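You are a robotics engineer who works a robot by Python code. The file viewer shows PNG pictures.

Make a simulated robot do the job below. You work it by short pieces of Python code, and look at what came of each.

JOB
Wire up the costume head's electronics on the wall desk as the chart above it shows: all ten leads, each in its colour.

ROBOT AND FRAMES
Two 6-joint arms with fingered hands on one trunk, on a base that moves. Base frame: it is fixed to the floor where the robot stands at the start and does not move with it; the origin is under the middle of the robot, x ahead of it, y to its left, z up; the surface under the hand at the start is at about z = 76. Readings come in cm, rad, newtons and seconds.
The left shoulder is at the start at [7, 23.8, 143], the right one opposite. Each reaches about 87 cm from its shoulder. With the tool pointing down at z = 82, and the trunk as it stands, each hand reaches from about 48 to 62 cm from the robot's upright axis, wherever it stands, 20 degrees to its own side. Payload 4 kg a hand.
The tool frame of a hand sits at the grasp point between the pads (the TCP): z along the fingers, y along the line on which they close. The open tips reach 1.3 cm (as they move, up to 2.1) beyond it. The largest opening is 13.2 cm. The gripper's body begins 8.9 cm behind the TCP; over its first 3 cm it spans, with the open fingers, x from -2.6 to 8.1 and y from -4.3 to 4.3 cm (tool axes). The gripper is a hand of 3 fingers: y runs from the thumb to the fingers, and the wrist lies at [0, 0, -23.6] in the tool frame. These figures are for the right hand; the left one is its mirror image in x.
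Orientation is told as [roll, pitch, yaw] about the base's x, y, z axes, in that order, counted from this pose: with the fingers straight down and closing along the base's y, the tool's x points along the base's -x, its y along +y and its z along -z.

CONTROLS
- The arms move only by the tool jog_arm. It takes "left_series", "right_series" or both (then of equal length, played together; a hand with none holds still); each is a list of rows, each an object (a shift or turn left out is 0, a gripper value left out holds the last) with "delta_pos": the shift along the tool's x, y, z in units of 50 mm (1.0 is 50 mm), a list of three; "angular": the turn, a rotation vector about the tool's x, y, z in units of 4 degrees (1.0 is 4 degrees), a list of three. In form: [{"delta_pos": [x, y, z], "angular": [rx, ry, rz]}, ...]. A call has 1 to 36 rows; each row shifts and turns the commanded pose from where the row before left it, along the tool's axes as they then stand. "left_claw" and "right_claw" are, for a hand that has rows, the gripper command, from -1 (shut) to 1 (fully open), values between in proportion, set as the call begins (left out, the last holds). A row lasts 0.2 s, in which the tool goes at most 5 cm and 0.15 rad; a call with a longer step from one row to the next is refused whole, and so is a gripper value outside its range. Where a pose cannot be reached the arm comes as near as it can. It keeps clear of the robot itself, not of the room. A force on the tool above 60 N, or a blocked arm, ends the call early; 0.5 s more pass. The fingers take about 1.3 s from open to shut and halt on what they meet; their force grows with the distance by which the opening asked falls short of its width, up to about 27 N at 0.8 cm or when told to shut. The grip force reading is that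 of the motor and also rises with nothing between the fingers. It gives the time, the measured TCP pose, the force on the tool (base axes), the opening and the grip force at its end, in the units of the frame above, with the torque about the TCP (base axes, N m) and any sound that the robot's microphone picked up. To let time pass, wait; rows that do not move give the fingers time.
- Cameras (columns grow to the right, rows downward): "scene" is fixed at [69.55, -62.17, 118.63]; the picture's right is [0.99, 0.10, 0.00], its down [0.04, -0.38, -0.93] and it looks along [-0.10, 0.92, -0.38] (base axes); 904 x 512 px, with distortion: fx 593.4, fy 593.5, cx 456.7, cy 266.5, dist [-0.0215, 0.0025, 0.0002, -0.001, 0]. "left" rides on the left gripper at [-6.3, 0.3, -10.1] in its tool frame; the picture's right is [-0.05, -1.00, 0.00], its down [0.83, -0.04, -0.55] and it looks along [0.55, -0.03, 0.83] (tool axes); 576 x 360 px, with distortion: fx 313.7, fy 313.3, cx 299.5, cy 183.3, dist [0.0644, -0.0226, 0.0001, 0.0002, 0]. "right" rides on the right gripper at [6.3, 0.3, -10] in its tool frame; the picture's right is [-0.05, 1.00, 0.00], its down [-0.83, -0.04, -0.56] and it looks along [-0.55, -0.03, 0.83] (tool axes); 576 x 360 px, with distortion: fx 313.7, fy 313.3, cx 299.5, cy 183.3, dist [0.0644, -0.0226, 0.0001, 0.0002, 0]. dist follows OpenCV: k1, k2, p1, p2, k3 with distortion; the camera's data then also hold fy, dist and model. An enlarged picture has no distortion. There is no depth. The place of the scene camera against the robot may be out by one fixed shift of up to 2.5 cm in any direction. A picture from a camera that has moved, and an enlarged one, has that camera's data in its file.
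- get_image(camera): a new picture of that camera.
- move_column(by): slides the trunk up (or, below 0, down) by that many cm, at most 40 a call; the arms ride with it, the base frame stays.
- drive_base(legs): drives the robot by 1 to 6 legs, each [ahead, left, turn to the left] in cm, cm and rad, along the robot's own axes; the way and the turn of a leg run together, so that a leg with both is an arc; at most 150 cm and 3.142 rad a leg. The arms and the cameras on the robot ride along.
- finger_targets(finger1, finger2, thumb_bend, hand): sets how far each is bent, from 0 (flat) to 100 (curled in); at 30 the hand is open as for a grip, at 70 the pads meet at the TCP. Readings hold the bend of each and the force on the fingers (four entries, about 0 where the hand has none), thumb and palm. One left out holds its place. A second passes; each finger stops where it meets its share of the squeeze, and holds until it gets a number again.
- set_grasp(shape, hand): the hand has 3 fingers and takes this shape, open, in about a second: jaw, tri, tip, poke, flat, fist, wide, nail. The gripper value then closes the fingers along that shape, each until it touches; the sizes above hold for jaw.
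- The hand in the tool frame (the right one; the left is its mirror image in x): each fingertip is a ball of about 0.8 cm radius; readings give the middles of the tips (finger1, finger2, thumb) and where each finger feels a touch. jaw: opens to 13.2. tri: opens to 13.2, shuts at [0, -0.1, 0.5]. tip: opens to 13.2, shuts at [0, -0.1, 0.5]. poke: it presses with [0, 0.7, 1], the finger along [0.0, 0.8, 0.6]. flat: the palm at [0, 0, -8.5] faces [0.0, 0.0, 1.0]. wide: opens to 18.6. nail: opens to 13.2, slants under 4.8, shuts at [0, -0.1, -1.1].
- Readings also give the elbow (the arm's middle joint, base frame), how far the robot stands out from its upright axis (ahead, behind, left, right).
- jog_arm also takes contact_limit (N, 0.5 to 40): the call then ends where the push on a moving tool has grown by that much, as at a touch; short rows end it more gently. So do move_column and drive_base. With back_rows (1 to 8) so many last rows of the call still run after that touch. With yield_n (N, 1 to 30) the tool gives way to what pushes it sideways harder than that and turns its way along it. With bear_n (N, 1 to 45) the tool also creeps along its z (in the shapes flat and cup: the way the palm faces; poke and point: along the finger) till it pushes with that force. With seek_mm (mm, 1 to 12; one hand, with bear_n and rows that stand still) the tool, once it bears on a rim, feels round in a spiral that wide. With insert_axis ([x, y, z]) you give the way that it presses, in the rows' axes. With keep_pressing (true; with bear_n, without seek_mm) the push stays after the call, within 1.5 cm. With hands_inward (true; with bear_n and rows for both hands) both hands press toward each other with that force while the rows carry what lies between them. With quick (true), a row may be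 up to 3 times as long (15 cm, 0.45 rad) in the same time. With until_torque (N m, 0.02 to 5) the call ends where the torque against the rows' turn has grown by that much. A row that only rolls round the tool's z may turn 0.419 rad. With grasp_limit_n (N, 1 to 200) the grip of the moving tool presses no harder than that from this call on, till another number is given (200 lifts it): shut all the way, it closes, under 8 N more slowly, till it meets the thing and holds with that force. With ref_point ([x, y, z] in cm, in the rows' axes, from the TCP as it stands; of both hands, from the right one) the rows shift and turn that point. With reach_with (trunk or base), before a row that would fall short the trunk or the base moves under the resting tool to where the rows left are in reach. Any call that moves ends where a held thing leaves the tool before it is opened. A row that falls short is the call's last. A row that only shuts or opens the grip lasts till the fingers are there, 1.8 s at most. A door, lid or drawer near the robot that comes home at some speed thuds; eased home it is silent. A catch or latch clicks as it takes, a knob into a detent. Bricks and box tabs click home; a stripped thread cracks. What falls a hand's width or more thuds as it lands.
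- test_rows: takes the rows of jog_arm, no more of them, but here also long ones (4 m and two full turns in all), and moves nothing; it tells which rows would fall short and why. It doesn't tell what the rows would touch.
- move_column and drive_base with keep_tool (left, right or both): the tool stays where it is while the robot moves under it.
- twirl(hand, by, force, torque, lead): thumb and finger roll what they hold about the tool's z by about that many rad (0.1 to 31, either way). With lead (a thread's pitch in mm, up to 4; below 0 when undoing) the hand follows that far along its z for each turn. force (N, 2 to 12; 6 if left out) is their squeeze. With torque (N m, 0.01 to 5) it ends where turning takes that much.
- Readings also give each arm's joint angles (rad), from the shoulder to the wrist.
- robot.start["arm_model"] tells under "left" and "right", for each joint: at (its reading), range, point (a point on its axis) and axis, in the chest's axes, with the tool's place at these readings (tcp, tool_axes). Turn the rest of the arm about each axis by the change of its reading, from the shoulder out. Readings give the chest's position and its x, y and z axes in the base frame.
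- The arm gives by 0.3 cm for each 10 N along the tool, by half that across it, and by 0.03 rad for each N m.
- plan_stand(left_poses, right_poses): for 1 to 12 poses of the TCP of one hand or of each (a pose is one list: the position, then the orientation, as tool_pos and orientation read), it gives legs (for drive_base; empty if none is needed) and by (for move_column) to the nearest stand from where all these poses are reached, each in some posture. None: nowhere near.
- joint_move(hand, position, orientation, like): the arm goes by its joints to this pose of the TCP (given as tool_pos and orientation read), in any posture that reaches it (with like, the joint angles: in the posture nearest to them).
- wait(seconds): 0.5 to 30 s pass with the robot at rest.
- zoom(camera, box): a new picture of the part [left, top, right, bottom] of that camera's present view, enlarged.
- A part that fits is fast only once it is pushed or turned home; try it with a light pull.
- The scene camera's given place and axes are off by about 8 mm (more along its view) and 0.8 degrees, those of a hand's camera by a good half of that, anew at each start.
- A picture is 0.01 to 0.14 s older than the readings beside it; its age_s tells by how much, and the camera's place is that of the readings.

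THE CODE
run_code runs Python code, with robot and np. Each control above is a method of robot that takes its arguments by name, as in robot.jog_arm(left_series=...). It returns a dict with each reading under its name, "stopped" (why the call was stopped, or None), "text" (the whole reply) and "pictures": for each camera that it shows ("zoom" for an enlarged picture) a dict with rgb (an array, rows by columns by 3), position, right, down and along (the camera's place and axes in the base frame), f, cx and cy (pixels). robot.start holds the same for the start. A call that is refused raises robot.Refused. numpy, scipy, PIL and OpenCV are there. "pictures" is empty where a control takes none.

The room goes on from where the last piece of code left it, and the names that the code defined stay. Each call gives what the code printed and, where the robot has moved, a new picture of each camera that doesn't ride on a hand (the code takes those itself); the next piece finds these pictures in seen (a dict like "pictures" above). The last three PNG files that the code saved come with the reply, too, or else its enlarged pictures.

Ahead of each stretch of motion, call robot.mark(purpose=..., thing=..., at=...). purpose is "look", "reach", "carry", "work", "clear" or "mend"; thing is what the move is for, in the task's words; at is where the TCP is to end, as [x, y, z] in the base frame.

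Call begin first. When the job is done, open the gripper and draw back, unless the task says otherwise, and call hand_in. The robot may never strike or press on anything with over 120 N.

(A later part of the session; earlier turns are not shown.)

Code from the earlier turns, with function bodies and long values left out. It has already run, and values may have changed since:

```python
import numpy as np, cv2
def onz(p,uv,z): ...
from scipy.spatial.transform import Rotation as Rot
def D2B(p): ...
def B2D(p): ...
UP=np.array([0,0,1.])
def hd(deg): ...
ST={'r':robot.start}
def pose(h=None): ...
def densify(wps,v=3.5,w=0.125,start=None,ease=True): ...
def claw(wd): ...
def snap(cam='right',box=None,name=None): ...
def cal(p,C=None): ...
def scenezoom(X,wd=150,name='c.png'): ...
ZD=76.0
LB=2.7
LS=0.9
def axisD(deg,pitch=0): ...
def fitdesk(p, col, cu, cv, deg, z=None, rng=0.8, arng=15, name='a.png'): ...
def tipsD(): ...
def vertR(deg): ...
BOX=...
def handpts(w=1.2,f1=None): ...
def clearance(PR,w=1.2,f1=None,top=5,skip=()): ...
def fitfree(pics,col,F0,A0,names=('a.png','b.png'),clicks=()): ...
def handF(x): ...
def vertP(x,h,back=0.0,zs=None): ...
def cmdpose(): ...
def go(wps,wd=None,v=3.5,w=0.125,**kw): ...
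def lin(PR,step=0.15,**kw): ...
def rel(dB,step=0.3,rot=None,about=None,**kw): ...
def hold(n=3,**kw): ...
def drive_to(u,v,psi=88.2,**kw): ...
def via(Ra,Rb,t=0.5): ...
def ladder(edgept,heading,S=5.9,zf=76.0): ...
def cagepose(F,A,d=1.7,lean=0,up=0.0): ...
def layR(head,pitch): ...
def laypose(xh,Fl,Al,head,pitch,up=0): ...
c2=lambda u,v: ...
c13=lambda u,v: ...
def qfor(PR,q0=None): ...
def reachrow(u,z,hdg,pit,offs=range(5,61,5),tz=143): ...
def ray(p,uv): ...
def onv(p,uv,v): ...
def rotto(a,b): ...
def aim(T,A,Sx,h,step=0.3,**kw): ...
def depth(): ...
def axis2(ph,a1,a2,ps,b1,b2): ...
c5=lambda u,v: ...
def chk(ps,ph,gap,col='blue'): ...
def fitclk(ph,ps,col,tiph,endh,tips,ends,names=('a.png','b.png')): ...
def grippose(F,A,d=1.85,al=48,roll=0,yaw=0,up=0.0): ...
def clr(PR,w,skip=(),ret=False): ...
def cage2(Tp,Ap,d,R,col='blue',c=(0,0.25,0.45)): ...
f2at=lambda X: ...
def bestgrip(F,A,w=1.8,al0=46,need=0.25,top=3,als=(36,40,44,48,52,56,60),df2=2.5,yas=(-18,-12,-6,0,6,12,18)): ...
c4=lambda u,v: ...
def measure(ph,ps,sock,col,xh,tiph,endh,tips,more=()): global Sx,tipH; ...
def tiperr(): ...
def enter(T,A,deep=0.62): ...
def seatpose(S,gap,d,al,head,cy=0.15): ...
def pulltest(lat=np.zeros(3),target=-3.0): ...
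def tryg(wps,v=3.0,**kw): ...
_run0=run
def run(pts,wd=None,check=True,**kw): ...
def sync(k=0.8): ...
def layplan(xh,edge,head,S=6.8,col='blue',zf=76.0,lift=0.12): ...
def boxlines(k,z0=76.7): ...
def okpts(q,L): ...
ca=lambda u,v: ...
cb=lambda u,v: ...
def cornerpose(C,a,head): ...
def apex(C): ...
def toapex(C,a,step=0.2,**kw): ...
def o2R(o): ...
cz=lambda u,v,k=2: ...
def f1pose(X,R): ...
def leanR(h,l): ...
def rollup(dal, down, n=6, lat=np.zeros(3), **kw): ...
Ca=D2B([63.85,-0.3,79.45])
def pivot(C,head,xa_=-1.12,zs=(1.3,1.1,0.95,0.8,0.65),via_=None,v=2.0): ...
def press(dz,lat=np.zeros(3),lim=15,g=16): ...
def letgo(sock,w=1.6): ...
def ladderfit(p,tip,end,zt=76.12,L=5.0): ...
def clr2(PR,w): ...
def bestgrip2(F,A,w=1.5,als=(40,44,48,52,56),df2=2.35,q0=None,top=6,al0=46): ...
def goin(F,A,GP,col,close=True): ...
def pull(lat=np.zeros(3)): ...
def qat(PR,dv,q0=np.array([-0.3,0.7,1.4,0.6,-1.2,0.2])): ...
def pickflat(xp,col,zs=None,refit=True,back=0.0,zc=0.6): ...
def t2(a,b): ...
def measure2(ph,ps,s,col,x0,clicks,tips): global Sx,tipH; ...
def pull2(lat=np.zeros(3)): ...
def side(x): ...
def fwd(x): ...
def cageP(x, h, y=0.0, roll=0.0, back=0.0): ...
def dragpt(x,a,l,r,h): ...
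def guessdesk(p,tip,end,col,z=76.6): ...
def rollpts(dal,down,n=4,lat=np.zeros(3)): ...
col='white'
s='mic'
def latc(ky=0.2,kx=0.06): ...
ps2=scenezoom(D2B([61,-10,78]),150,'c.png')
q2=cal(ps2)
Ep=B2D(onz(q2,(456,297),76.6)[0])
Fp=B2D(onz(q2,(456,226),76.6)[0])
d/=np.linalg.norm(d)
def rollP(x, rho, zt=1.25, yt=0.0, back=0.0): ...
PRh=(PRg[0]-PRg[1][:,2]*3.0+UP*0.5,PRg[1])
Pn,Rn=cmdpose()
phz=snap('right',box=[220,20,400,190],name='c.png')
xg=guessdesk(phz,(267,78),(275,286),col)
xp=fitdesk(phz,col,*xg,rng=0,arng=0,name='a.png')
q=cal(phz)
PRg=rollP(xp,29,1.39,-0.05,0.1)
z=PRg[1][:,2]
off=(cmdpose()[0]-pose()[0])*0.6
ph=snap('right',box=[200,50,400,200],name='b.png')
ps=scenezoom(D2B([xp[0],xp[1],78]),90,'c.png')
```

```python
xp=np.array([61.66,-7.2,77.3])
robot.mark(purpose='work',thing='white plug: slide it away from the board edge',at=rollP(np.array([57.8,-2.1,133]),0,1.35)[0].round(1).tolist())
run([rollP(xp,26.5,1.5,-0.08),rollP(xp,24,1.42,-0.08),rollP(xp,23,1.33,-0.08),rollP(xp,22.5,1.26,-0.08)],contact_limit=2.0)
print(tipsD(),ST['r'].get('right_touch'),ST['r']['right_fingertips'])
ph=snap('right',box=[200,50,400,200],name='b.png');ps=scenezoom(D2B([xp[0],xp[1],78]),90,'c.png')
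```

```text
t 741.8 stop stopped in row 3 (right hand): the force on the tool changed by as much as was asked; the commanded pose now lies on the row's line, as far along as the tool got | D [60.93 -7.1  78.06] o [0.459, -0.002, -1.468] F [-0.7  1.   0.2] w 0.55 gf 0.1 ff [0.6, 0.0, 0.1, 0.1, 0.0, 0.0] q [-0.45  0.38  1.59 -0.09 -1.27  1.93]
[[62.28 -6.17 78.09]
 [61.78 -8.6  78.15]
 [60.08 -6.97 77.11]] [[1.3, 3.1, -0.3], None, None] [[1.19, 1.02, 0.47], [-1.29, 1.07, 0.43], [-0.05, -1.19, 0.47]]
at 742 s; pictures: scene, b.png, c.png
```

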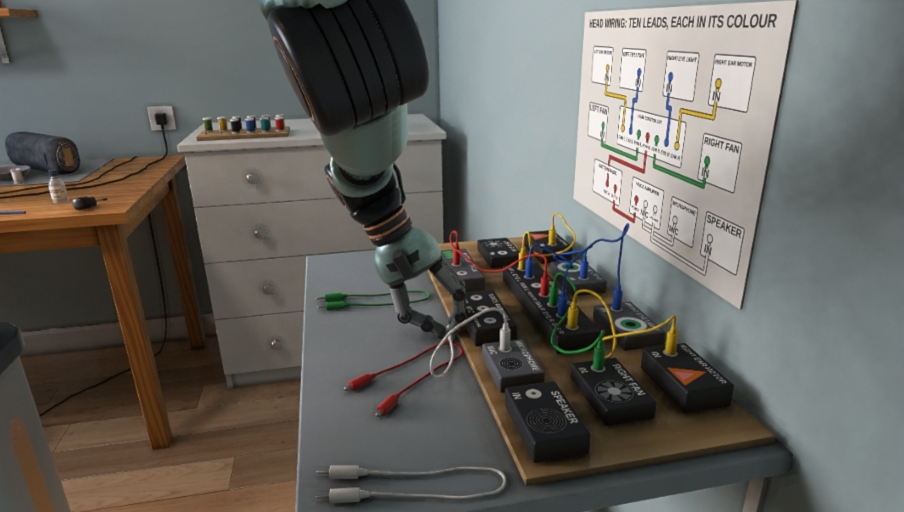

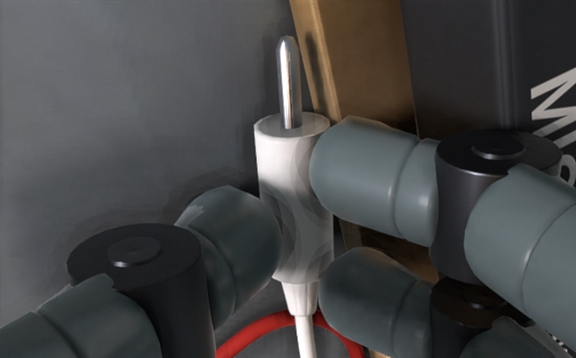

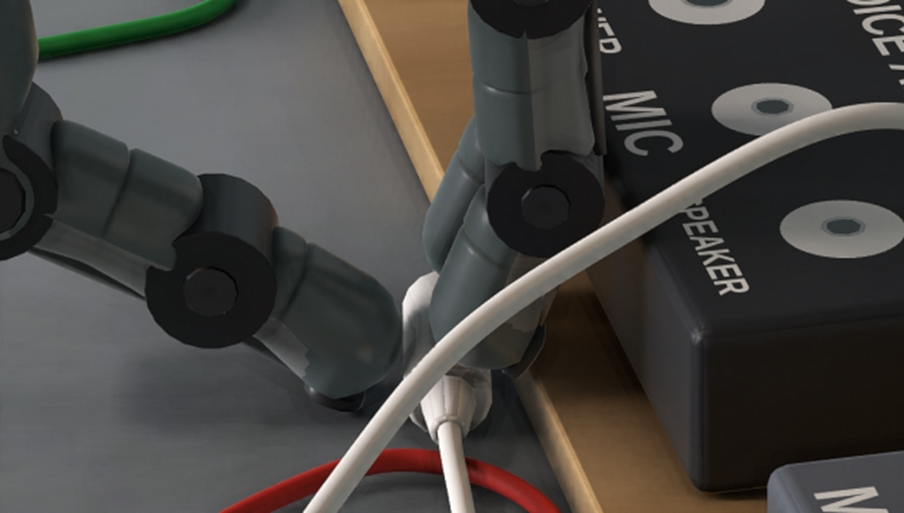

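```python
x0=np.array([61.66,-7.15,79.])
run([rollP(x0,25,zt,0.24) for zt in (1.75,1.66,1.58,1.5,1.44)],contact_limit=2.0)
print(tipsD(),ST['r'].get('right_touch'),ST['r']['right_fingertips'])
P,R=pose();print((R.T@(D2B([x0[0],x0[1],76.6])-P)).round(2))
ph=snap('right',box=[200,50,400,200],name='b.png');ps=scenezoom(D2B([xp[0],xp[1],78]),90,'c.png')
```

```text
t 743.3 stop stopped in row 5 (right hand): the force on the tool changed by as much as was asked; the commanded pose now lies on the row's line, as far along as the tool got | D [60.93 -7.09 77.98] o [0.444, -0.001, -1.452] F [-0.7  0.4  0.4] w 0.49 gf 0.1 ff [1.4, 0.2, 0.0, 0.0, 0.0, 0.1] q [-0.46  0.39  1.6  -0.07 -1.25  1.92]
[[62.27 -6.14 77.99]
 [61.81 -8.57 78.05]
 [60.07 -6.97 77.04]] [[1.3, 3.15, -0.22], None, None] [[1.19, 1.02, 0.47], [-1.29, 1.07, 0.43], [-0.05, -1.19, 0.47]]
[0.08 0.06 1.56]
at 743 s; pictures: scene, b.png, c.png
```

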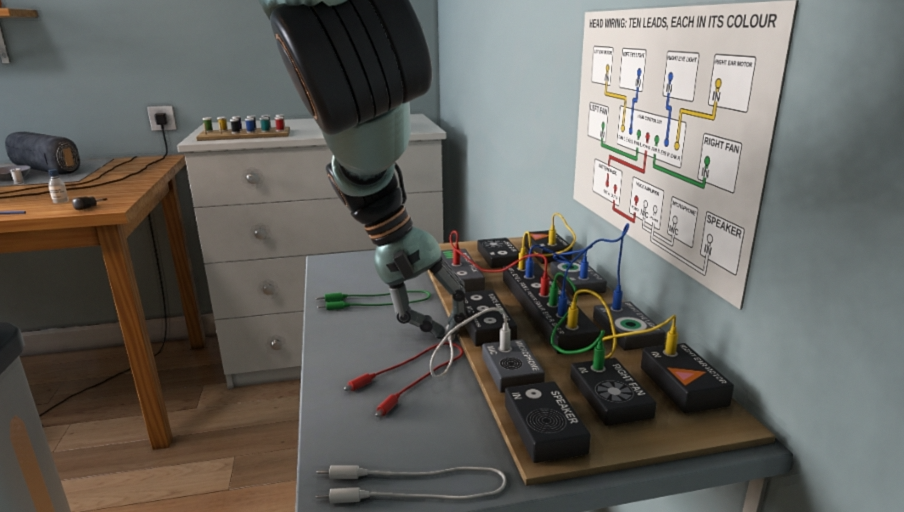

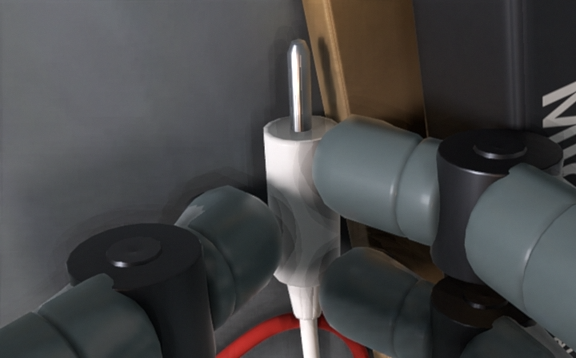

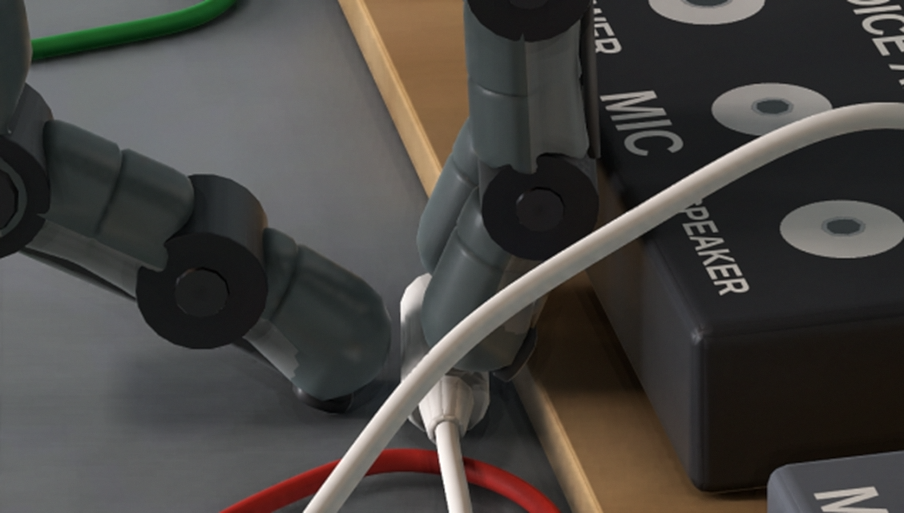

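```python
W=[((61.55,-7.05,85),25,1.5,0.12),((61.48,-6.5,92),24.5,1.46,0.1),((61.35,-5.8,99),23,1.44,0.08),((61.12,-5.05,106),20,1.42,0.06),((60.8,-4.3,113),16,1.39,0.04)]
pts=[rollP(np.array(c),r_,zt,yt) for c,r_,zt,yt in W]
for p in pts: print(clr((p[0]+UP*0.0,p[1]),0.5,ret=True))
pts=[(pts[0][0],via(pose()[1],pts[0][1],0.7))]+pts[1:2]+[p for i in range(1,4) for p in (((pts[i][0]+pts[i+1][0])/2,via(pts[i][1],pts[i+1][1],0.5)),pts[i+1])]
run(pts,contact_limit=7)
print(tipsD(),ST['r'].get('right_touch'),ST['r']['right_fingertips'])
ph=snap('right',box=[200,50,400,200],name='b.png');ps=scenezoom(D2B([61,-5,78]),90,'c.png')
```

```text
(np.float64(-0.07354098491264266), ('thnail', 'desk'))
(np.float64(-0.08947867283467587), ('thnail', 'desk'))
(np.float64(-0.06431303515923331), ('thnail', 'desk'))
(np.float64(-0.024281110319855137), ('f2_0', 'amp'))
(np.float64(-0.05905946421902031), ('f2_0', 'amp'))
Traceback (most recent call last):
  File "code362", line 5, in <module>
    run(pts,contact_limit=7)
    ~~~^^^^^^^^^^^^^^^^^^^^^
  File "code148", line 4, in run
    r=_run0(pts,wd,check,**kw)
  File "code68", line 12, in run
    r=upd(robot.jog_arm(**a,**kw))
          ~~~~~~~~~~~~~^^^^^^^^^^
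Refused: row 2 steps farther than a row can; nothing moved
at 743 s; pictures: scene
```

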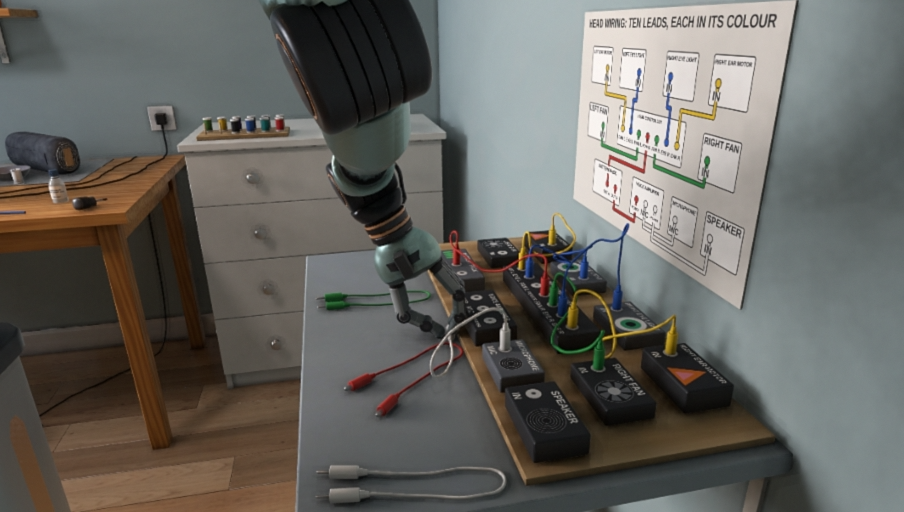

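```python
W=[((61.55,-7.05,85),25,1.5,0.12),((61.48,-6.5,92),24.5,1.46,0.1),((61.35,-5.8,99),23.5,1.44,0.08),((61.1,-5.05,106),21.5,1.42,0.06),((60.75,-4.3,113),18,1.39,0.04)]
pts=densify([rollP(np.array(c),r_,zt,yt) for c,r_,zt,yt in W],0.6,0.075,start=cmdpose())
run(pts,contact_limit=7)
print(tipsD(),ST['r'].get('right_touch'),ST['r']['right_fingertips'])
ph=snap('right',box=[200,50,400,200],name='b.png');ps=scenezoom(D2B([61,-5,78]),90,'c.png')
```

```text
t 745.9 stop None | D [60.34 -4.36 77.86] o [0.315, 0.001, -0.855] F [-0.1 -1.   2.1] w 0.56 gf 0.0 ff [1.6, 0.3, 0.0, 0.1, 0.4, 0.1] q [-0.54  0.5   1.64  0.13 -1.    1.35]
   lag [ 0.02  0.12 -0.05]
[[60.9  -2.83 77.73]
 [61.9  -5.1  77.78]
 [59.45 -4.79 77.04]] [[1.21, 0.42, 0.93], None, [-0.07, -0.46, 0.93]] [[1.19, 1.02, 0.47], [-1.29, 1.07, 0.43], [-0.05, -1.19, 0.47]]
at 746 s; pictures: scene, b.png, c.png
```

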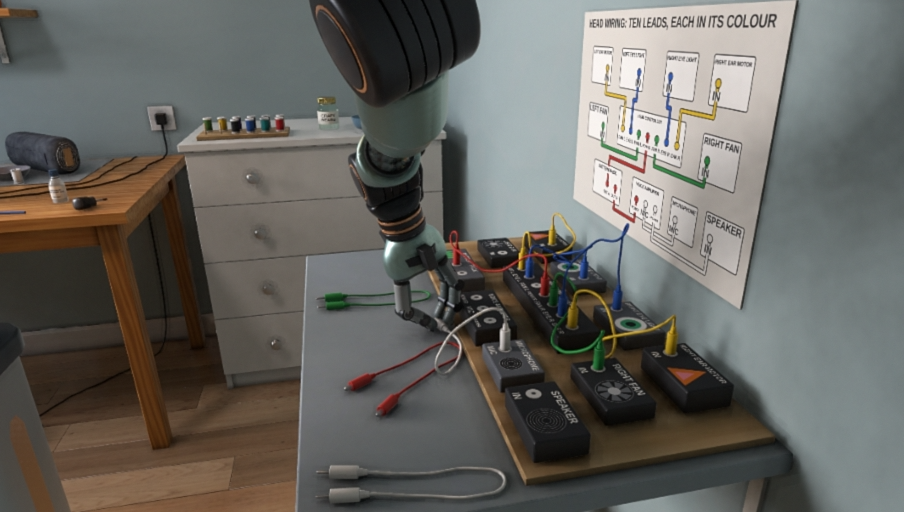

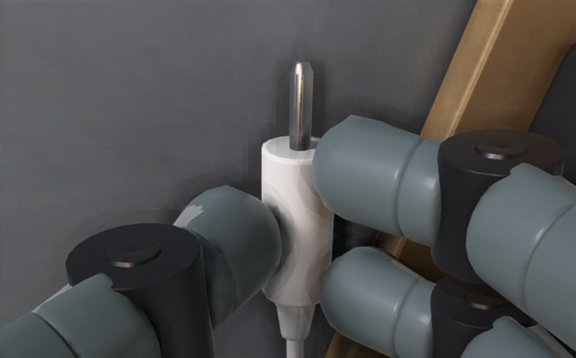

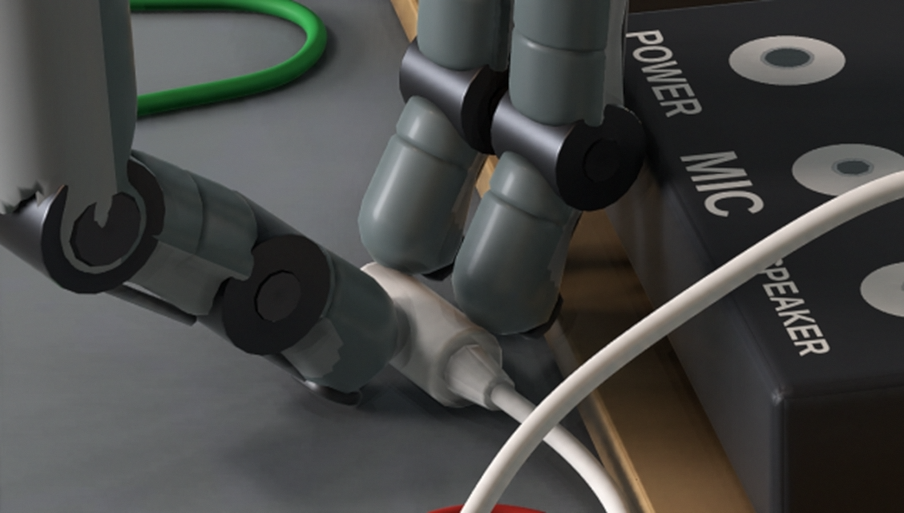

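```python
W=[((60.3,-3.55,120),13.5,1.38,0.02),((59.7,-2.9,127),8,1.37,0.0),((59.05,-2.35,132),3,1.36,-0.02),((58.4,-1.85,135),0,1.36,-0.03)]
pts=densify([rollP(np.array(c),r_,zt,yt) for c,r_,zt,yt in W],0.6,0.075,start=cmdpose())
run(pts,contact_limit=7)
print(tipsD(),ST['r'].get('right_touch'))
xp=np.array([58.45,-1.9,135.])
robot.mark(purpose='reach',thing='white lead: second plug',at=vertP(xp,0.9)[0].round(1).tolist())
run([vertP(xp,1.9),vertP(xp,2.15)],wd=1.9)
phz=snap('right',box=[220,50,400,220],name='b.png')
xp=fitdesk(phz,col,*xp,rng=0.5,arng=7.5,name='a.png');ps=scenezoom(D2B([60,-8,79]),200,'c.png')
```

```text
t 748.1 stop None | D [58.29 -1.77 77.97] o [0.001, 0.008, -0.469] F [-0.5 -0.  -0.7] w 0.45 gf 0.1 ff [0.0, 0.0, 0.0, 0.0, 0.0, 0.0] q [-0.38  0.58  1.51  0.61 -1.13  0.71]
   lag [-0.13  0.06  0.01]
[[58.16 -0.2  77.51]
 [59.95 -1.92 77.53]
 [57.52 -2.54 77.61]] None
t 748.9 stop None | D [58.4  -1.92 78.51] o [-0.002, 0.0, -0.471] F [ 0.2  0.3 -0.6] w 1.81 gf 0.0 ff [0.1, 0.1, 0.0, 0.1, 0.0, 0.0] q [-0.39  0.6   1.53  0.61 -1.15  0.73]
   lag [-0.08 -0.04 -0.11]
plug centre [ 58.93  -2.89 106.07] score 0.21
at 749 s; pictures: scene, b.png, a.png, c.png
```

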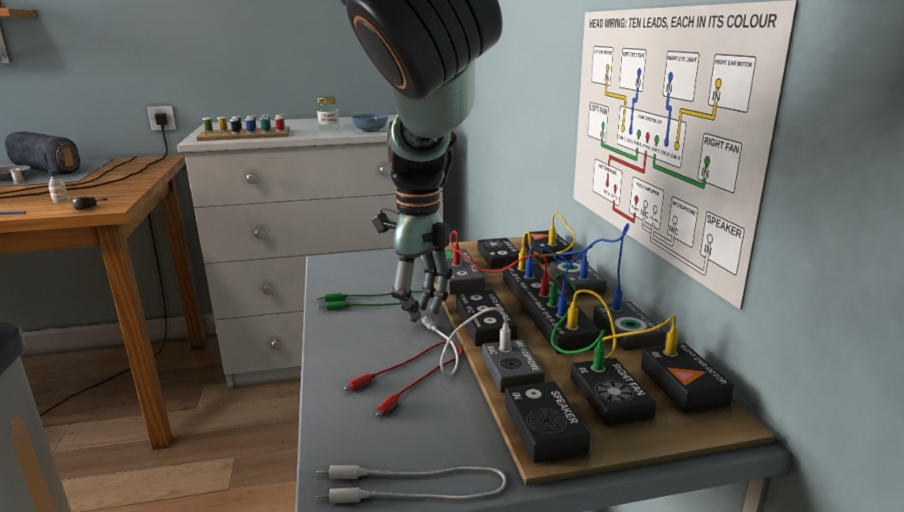

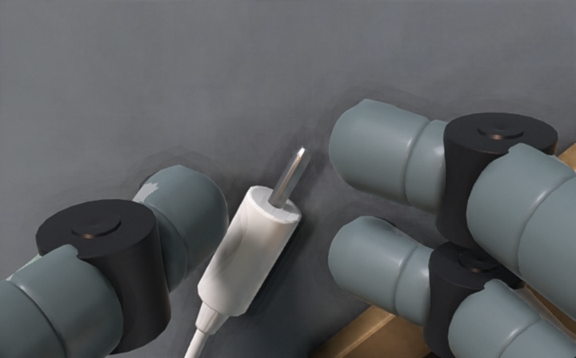

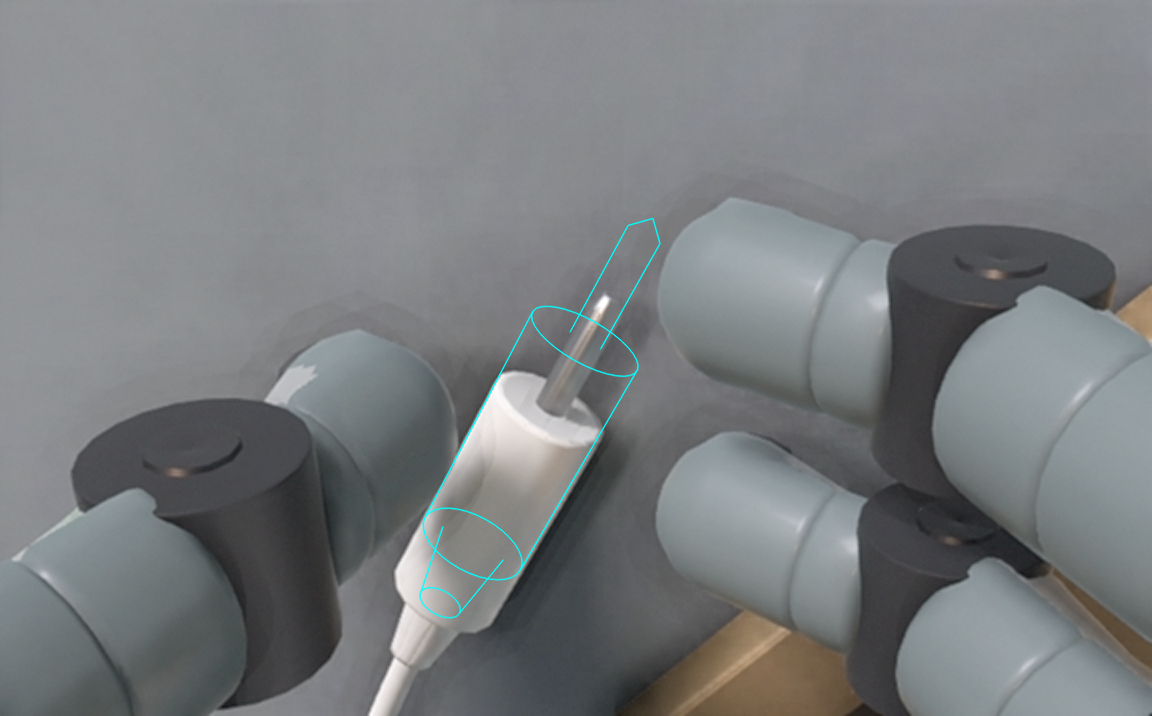

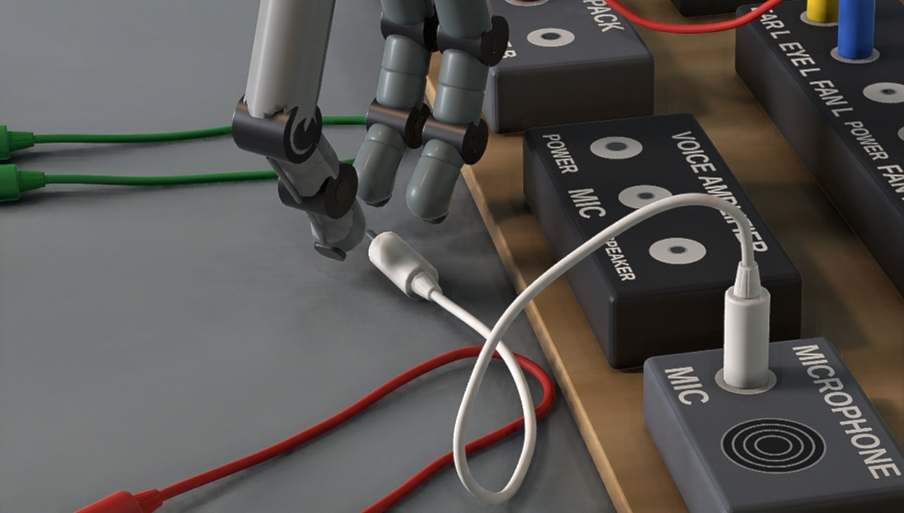

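```python
import inspect
from PIL import Image
p=robot.get_image(camera='scene')['pictures']['scene'];Image.fromarray(p['rgb']).resize((1356,768)).save('a.png')
p=robot.get_image(camera='right')['pictures']['right'];Image.fromarray(p['rgb']).resize((1152,720)).save('b.png')
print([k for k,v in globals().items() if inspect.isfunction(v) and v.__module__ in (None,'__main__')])
```

```text
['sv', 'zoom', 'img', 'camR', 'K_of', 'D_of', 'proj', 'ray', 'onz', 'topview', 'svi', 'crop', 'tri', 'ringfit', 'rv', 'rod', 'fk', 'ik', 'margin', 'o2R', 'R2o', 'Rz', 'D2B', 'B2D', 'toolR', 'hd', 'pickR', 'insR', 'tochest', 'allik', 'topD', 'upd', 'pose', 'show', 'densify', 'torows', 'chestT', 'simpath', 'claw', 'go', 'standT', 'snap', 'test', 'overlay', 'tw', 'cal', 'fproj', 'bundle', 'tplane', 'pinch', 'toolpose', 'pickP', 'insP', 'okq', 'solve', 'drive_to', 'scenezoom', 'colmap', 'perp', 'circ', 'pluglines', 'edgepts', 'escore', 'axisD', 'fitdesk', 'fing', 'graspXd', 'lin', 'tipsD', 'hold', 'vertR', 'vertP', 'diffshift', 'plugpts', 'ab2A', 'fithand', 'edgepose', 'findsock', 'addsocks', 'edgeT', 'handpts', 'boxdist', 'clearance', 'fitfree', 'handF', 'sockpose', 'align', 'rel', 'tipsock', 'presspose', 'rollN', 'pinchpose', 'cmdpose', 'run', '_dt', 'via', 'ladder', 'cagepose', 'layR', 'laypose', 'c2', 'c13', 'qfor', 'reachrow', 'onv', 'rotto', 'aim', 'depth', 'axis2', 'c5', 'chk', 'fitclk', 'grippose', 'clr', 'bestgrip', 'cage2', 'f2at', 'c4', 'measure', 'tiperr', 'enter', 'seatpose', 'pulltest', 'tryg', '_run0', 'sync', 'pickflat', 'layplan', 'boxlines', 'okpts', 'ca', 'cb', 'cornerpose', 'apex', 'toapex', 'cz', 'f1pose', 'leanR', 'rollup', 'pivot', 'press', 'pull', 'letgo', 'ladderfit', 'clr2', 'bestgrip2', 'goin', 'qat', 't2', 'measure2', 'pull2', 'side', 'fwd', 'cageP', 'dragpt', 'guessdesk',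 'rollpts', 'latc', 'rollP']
at 749 s; pictures: a.png, b.png
```

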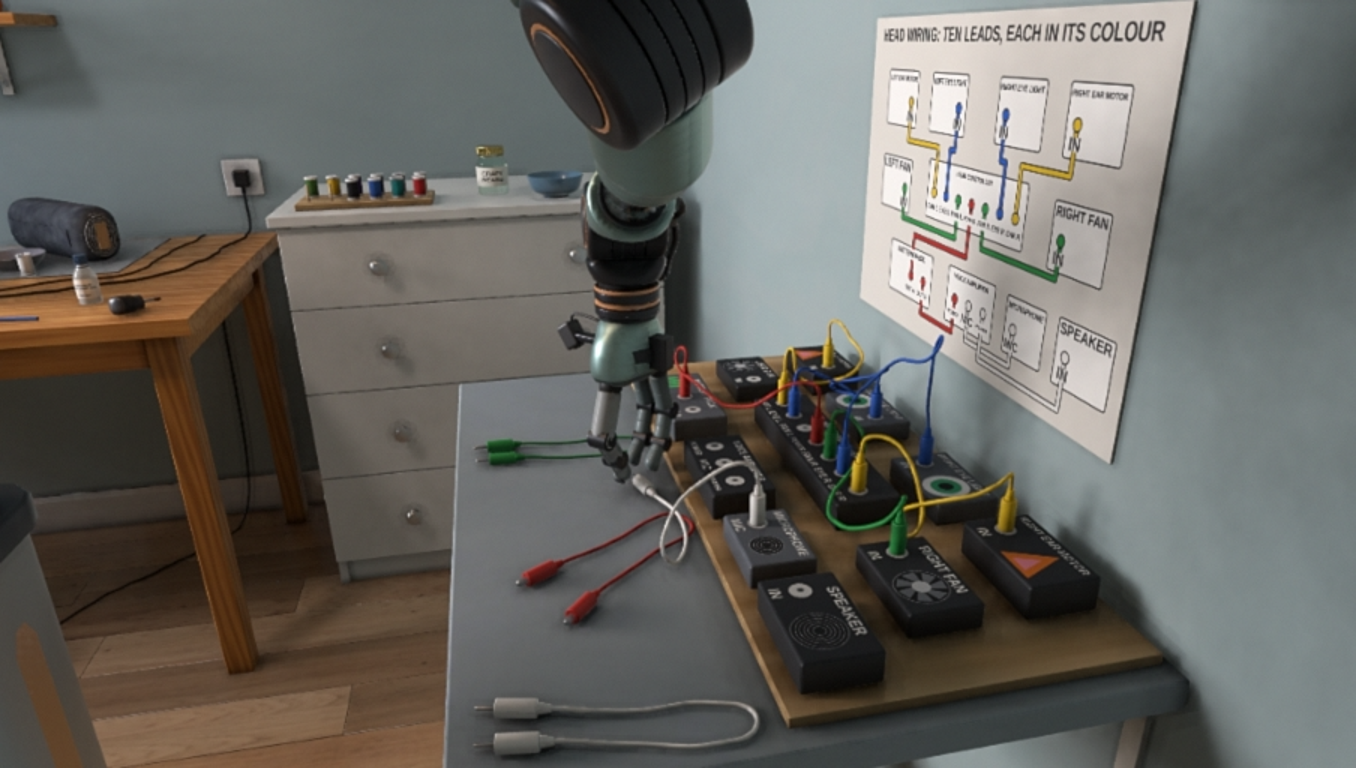

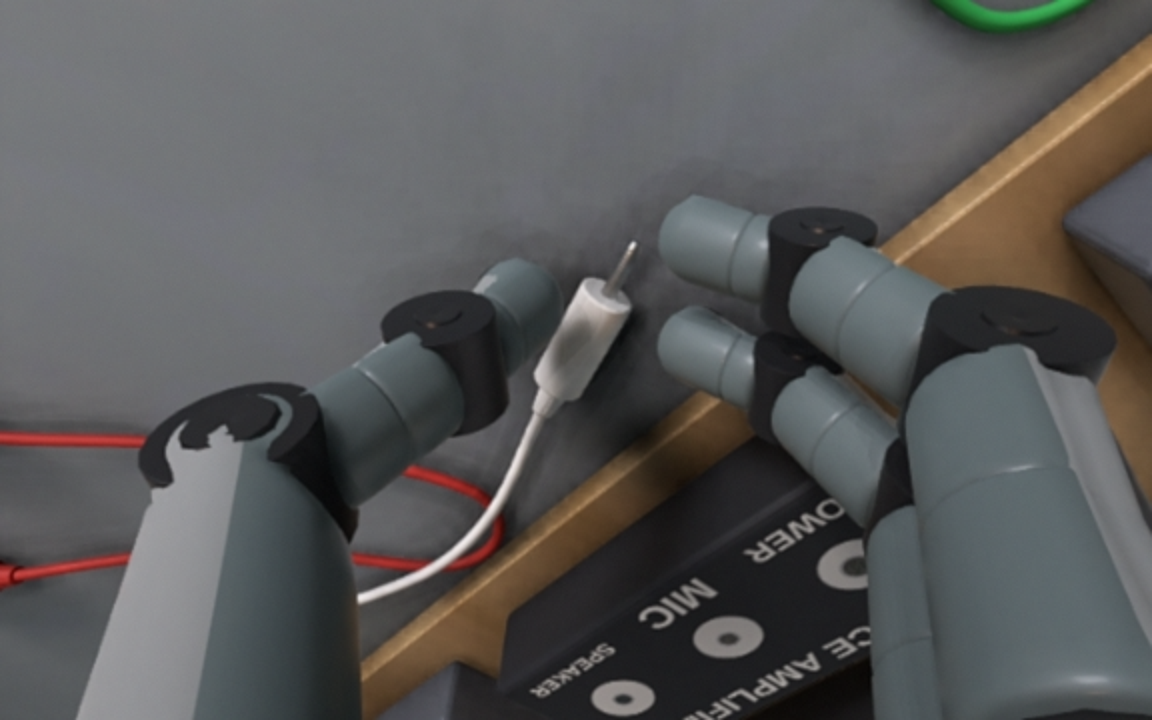

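```python
p=snap('right');xg=guessdesk(p,(316.5,121.5),(271.5,206),'white');print(xg)
xp=fitdesk(p,'white',xg[0],xg[1],xg[2],rng=0,arng=0,name='a.png')
ps=snap('scene',box=[390,280,490,370],name='b.png')
for hh in (106,112,118):
  x=xp.copy();x[2]=hh
  for rho in (0,8,15):
    print(hh,rho,clr(cageP(x,0.72,0,-rho),1.8,ret=True),clr(cageP(x,0.72,0,-rho),1.0,ret=True))
print(ST['r']['right_fingertips'],B2D(pose()[0]))
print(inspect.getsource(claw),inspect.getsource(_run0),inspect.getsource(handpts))
```

```text
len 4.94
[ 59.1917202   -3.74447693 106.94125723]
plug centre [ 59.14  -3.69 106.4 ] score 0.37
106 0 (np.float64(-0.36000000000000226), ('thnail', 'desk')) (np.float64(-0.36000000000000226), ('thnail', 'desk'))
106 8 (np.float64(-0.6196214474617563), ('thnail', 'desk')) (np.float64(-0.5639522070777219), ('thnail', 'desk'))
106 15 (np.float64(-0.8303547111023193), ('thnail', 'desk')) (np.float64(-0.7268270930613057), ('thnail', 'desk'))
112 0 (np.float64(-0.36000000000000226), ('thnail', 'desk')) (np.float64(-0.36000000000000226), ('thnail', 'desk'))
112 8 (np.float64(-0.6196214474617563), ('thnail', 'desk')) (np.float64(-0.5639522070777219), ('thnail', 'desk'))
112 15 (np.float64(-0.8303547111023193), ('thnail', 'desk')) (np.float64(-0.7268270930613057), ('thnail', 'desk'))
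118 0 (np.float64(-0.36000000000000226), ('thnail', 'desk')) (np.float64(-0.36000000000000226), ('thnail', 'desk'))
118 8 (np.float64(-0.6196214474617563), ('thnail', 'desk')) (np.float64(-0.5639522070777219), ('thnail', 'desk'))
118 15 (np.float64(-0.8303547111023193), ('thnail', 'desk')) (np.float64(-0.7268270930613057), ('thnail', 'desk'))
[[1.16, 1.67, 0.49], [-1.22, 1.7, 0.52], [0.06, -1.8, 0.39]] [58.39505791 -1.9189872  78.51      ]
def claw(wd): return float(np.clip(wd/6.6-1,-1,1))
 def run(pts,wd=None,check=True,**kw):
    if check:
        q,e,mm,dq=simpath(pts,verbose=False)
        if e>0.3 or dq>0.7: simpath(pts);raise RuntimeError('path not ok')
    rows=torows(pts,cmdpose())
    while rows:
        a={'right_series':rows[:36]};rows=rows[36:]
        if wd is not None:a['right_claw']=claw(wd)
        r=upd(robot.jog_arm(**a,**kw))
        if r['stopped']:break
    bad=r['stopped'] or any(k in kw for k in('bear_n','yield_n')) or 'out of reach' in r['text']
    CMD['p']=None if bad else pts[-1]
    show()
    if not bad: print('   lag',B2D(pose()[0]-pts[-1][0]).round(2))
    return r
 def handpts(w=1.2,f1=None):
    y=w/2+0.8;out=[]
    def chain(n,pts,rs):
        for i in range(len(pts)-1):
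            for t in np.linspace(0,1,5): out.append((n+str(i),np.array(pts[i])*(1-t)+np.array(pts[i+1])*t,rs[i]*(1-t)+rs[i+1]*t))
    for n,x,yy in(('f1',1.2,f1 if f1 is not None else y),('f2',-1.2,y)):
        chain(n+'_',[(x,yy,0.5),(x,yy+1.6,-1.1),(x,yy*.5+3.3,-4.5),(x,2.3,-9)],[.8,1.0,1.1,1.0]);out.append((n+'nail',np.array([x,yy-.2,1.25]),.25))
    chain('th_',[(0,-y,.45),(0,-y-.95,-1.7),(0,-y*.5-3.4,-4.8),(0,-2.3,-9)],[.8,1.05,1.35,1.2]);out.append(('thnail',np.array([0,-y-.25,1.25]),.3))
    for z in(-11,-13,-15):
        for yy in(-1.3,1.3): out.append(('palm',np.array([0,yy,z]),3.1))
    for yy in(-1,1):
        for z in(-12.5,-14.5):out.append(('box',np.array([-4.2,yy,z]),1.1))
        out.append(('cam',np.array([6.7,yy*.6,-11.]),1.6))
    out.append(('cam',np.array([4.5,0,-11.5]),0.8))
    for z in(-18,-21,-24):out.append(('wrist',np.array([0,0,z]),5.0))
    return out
at 749 s; pictures: a.png, b.png
```

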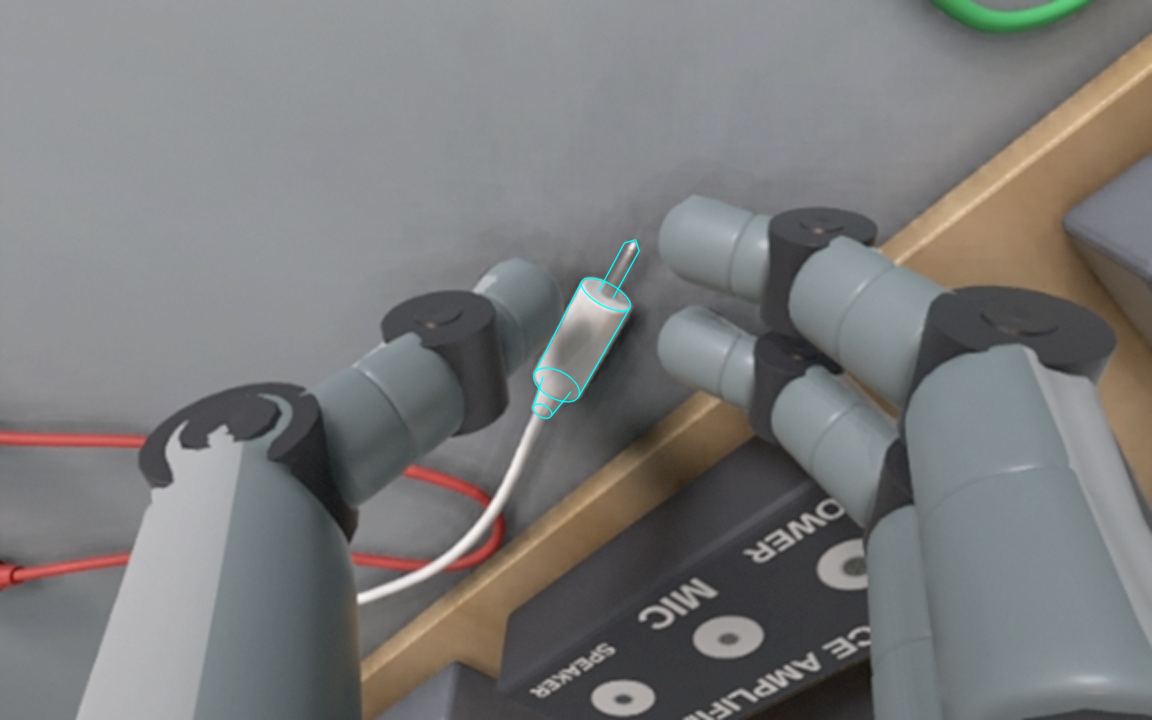

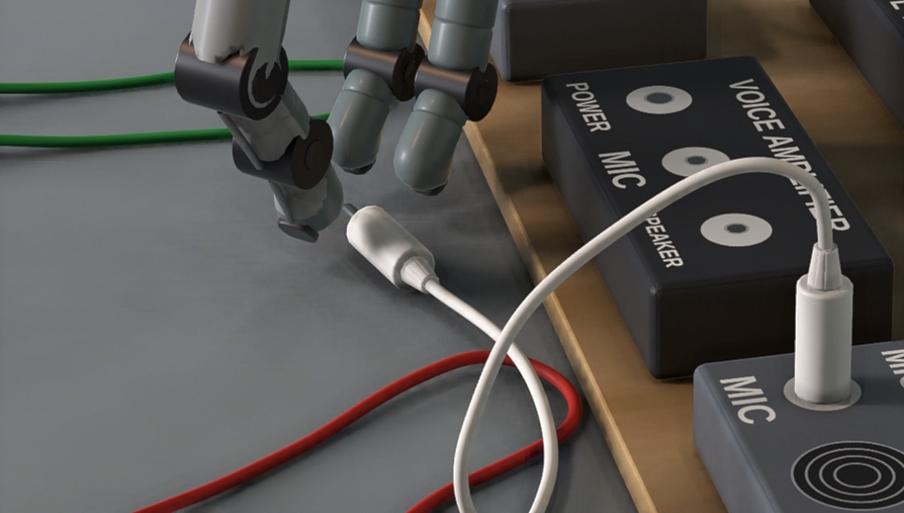

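```python
def clrx(PR,w):
    b=BOX.pop('desk')
    try: return clr(PR,w,ret=True)
    finally: BOX['desk']=b
for hh in (106,112):
  x=xp.copy();x[2]=hh
  for w in (1.8,1.4,1.0):
    print(hh,w,clrx(cageP(x,0.72),w),clrx(cageP(x,0.72,-0.2),w))
print(qfor(cageP(xp,0.72)))
# plan ahead: pivot at Ca and aMIC
for head in (150,158,168,178):
    PRh=cornerpose(Ca,(-1.05,-0.2,0.45),head);print(head,qfor(PRh)[1:],clr(PRh,1.2,ret=True))
```

```text
106 1.8 (np.float64(-0.10747602585733607), ('f2_1', 'amp')) (np.float64(0.05559534694631396), ('f2_1', 'amp'))
106 1.4 (np.float64(0.013914227506070631), ('f2_1', 'amp')) (np.float64(0.1834279694129648), ('f2_1', 'amp'))
106 1.0 (np.float64(0.1404018679880823), ('f2_1', 'amp')) (np.float64(0.3145252370090328), ('f2_1', 'amp'))
112 1.8 (np.float64(-0.09992169360142988), ('f2_1', 'amp')) (np.float64(0.057675938384345926), ('f2_1', 'amp'))
112 1.4 (np.float64(0.01743812990624649), ('f2_1', 'amp')) (np.float64(0.18097585328647736), ('f2_1', 'amp'))
112 1.0 (np.float64(0.1394892515588142), ('f2_1', 'amp')) (np.float64(0.3073290919230751), ('f2_1', 'amp'))
(array([-0.41152833,  0.59747596,  1.49261221,  0.61716938, -1.09631947,
        1.20432903]), np.float64(0.0023641033415546953), np.float64(0.7403916710875343))
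150 (np.float64(9.148593211494779e-06), np.float64(0.8465095321216878)) (np.float64(0.5106406460551003), ('f2_0', 'amp'))
158 (np.float64(3.785234039611838e-05), np.float64(0.8459083243211708)) (np.float64(0.6230709593942236), ('th_0', 'amp'))
168 (np.float64(0.0002950755797323596), np.float64(0.8392157839311483)) (np.float64(0.47654900975181813), ('th_0', 'amp'))
178 (np.float64(0.0009363236416724069), np.float64(0.8322870988925524)) (np.float64(0.29123976441305355), ('th_0', 'amp'))
at 749 s; pictures: none, as the robot has not moved
```

```python
robot.mark(purpose='reach',thing='white lead second plug',at=cageP(xp,0.72)[0].round(1).tolist())
go([cageP(xp,2.0,-0.08)],v=1.2,wd=1.45)
p=snap('right');x2=fitdesk(p,'white',xp[0],xp[1],xp[2],rng=0,arng=0,name='a.png')
print(ST['r']['right_fingertips']);P,R=pose();print(R.T@(D2B([x2[0],x2[1],ZD+0.6])-P))
```

```text
t 750.4 stop None | D [59.28 -3.72 78.41] o [0.001, 0.002, -0.971] F [-0.2  0.2  0. ] w 1.44 gf 0.1 ff [0.0, 0.0, 0.1, 0.0, 0.1, 0.0] q [-0.45  0.64  1.55  0.64 -1.1   1.24]
   lag [ 0.19 -0.02 -0.06]
plug centre [ 59.16  -3.68 106.36] score 0.29
[[1.19, 1.51, 0.59], [-1.23, 1.48, 0.43], [-0.02, -1.63, 0.44]]
[ 0.07067643 -0.10809419  1.81003778]
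at 750 s; pictures: scene, a.png
```

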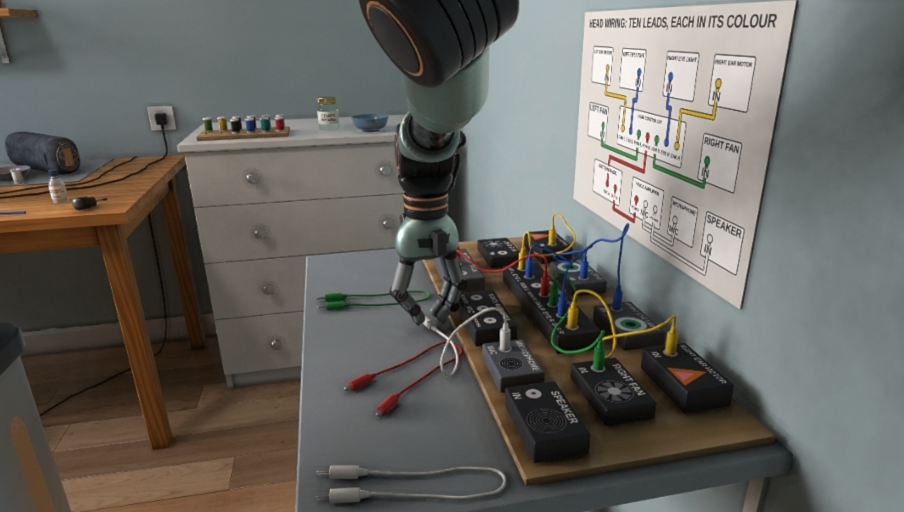

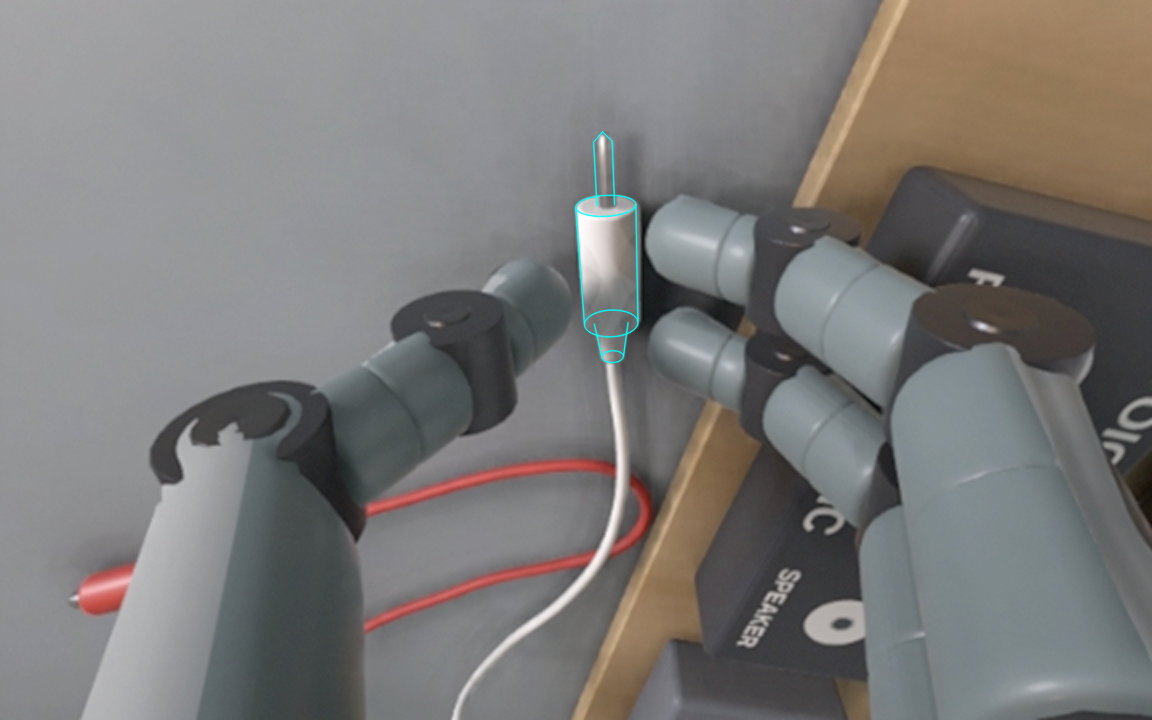

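```python
xp=x2
Pa,Ra=cmdpose();P1,R1=cageP(xp,0.72,-0.12)
run([(P1+UP*(Pa[2]-P1[2])*t,R1) for t in (0.8,0.6,0.4,0.2,0)],contact_limit=4)
P,R=pose();c=R.T@(D2B([xp[0],xp[1],ZD+0.6])-P);print('plug in tool',c.round(2))
if c[2]<1.15:
    hold(2,bear_n=3)
    hold(1,right_claw=-1,grasp_limit_n=5,bear_n=3)
    print(ST['r']['right_fingertips'],ST['r'].get('right_touch'))
ph=snap('right',box=[220,30,412,230],name='a.png')
```

```text
t 752.1 stop stopped in row 5 (right hand): the force on the tool changed by as much as was asked; the commanded pose now lies on the row's line, as far along as the tool got | D [59.05 -3.55 77.45] o [0.0, 0.002, -0.97] F [-0.3 -0.1  0.3] w 1.45 gf 0.1 ff [0.1, 0.0, 0.0, 0.0, 0.1, 0.0] q [-0.43  0.61  1.51  0.62 -1.09  1.22]
plug in tool [-0.15  0.07  0.85]
t 752.6 stop None | D [59.05 -3.57 77.42] o [0.001, 0.002, -0.97] F [ 0.4 -1.2  4.8] w 1.46 gf 0.1 ff [2.9, 0.0, 0.1, 0.0, 2.2, 0.1] q [-0.43  0.61  1.51  0.62 -1.09  1.21]
t 753.3 stop None | D [59.   -3.56 77.46] o [0.001, 0.002, -0.97] F [-0.6  0.3  3.1] w 0.71 gf 5.0 ff [1.4, 1.2, 0.0, 0.1, 3.7, 0.1] q [-0.43  0.61  1.51  0.62 -1.09  1.22]
[[1.18, 1.23, 0.62], [-1.23, 1.29, 0.53], [-0.03, -1.35, 0.39]] [[1.08, 0.54, 0.8], [-1.24, 0.6, 0.7], [-0.01, -1.0, 0.99]]
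at 753 s; pictures: scene, a.png
```

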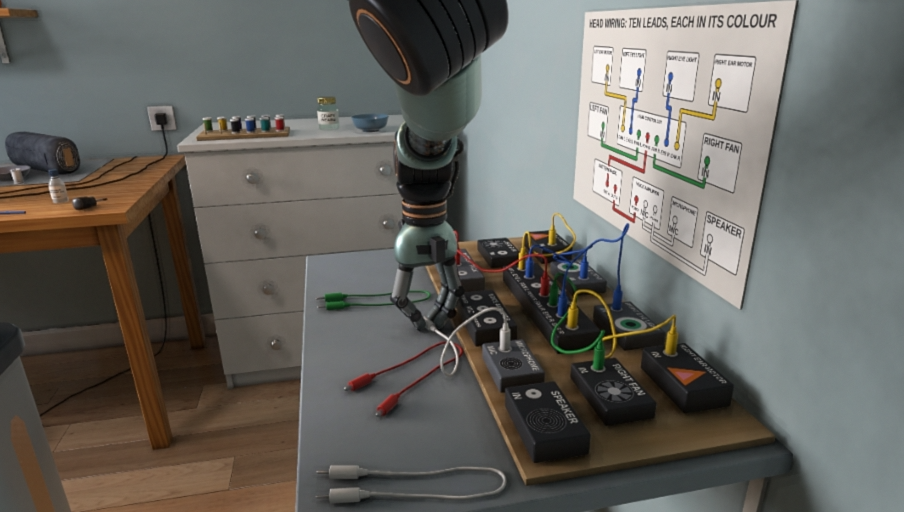

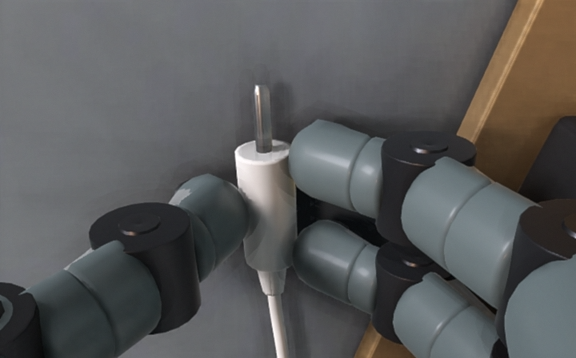

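```python
head=155
PRh=cornerpose(Ca,(-1.05,-0.2,1.7),head)
robot.mark(purpose='carry',thing='white lead second plug',at=PRh[0].round(1).tolist())
P,R=cmdpose()
print(B2D(PRh[0]),B2D(Ca))
go([(P+UP*1.0-hd(0)*0.05,R),(P+UP*3.0+hd(100)*0.3,R)],v=1.0)
print(ST['r']['right_fingertips'],ST['r'].get('right_touch'))
if min(ST['r']['right_finger forces'][:2])>0.4:
    P,R=cmdpose()
    pivot(Ca,head,xa_=-1.1,zs=(1.25,1.05,0.86,0.7,0.56,0.45),via_=[(0.5*(P+PRh[0])+UP*1.3+hd(110)*0.7,vertR(133)),(PRh[0]+UP*0.7,PRh[1])],v=1.6)
ph=snap('right',box=[220,30,412,230],name='a.png');ps=snap('scene',box=[410,260,510,350],name='b.png')
```

```text
[62.98290048  0.32501073 81.15      ] [63.85 -0.3  79.45]
t 754.8 stop None | D [58.97 -3.38 80.37] o [0.0, 0.002, -0.97] F [0.3 0.7 0.1] w 0.82 gf 4.8 ff [2.3, 2.0, 0.1, 0.1, 4.3, 0.1] q [-0.47  0.68  1.62  0.66 -1.14  1.29]
   lag [ 0.03 -0.12 -0.09]
[[1.2, 1.17, 0.56], [-1.12, 1.18, 0.53], [-0.02, -1.23, 0.44]] [[1.11, 0.66, 0.71], [-1.13, 0.64, 0.67], [-0.04, -0.57, 0.58]]
sim n 9 err 0.01 marg [0.69 1.08 0.89 2.12 0.81 1.77] maxdq 0.14 min|q5| 1.16 qend [-0.33  0.71  1.48  0.73 -1.18  0.34]
min clr (np.float64(1.2517620210656835), ('f2nail', 'amp'))
t 757.1 stop None | D [62.86  0.32 81.16] o [0.002, 0.0, -0.124] F [0.8 0.1 0. ] w 0.82 gf 5.6 ff [2.5, 2.0, 0.1, 0.0, 4.4, 0.0] q [-0.34  0.72  1.48  0.74 -1.17  0.35]
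   lag [-0.08 -0.02  0.01]
apex [-1.16 -0.15  1.71] [[1.2, 1.17, 0.56], [-1.12, 1.18, 0.53], [-0.02, -1.23, 0.44]]
t 758.7 stop None | D [63.03  0.32 79.8 ] o [0.0, -0.002, -0.122] F [-2.3  0.4  0.7] w 0.71 gf 4.9 ff [0.4, 2.3, 0.0, 0.0, 3.1, 0.1] q [-0.31  0.68  1.43  0.72 -1.15  0.3 ]
   lag [ 0.07 -0.04 -0.1 ]
apex [-1.   -0.21  0.35] [[1.12, 0.95, 0.59], [-1.19, 1.11, 0.49], [0.02, -1.05, 0.3]] [[0.69, 0.75, 1.43], [-0.85, 0.56, 0.29], [-0.21, -0.37, 0.45]]
at 759 s; pictures: scene, a.png, b.png
```

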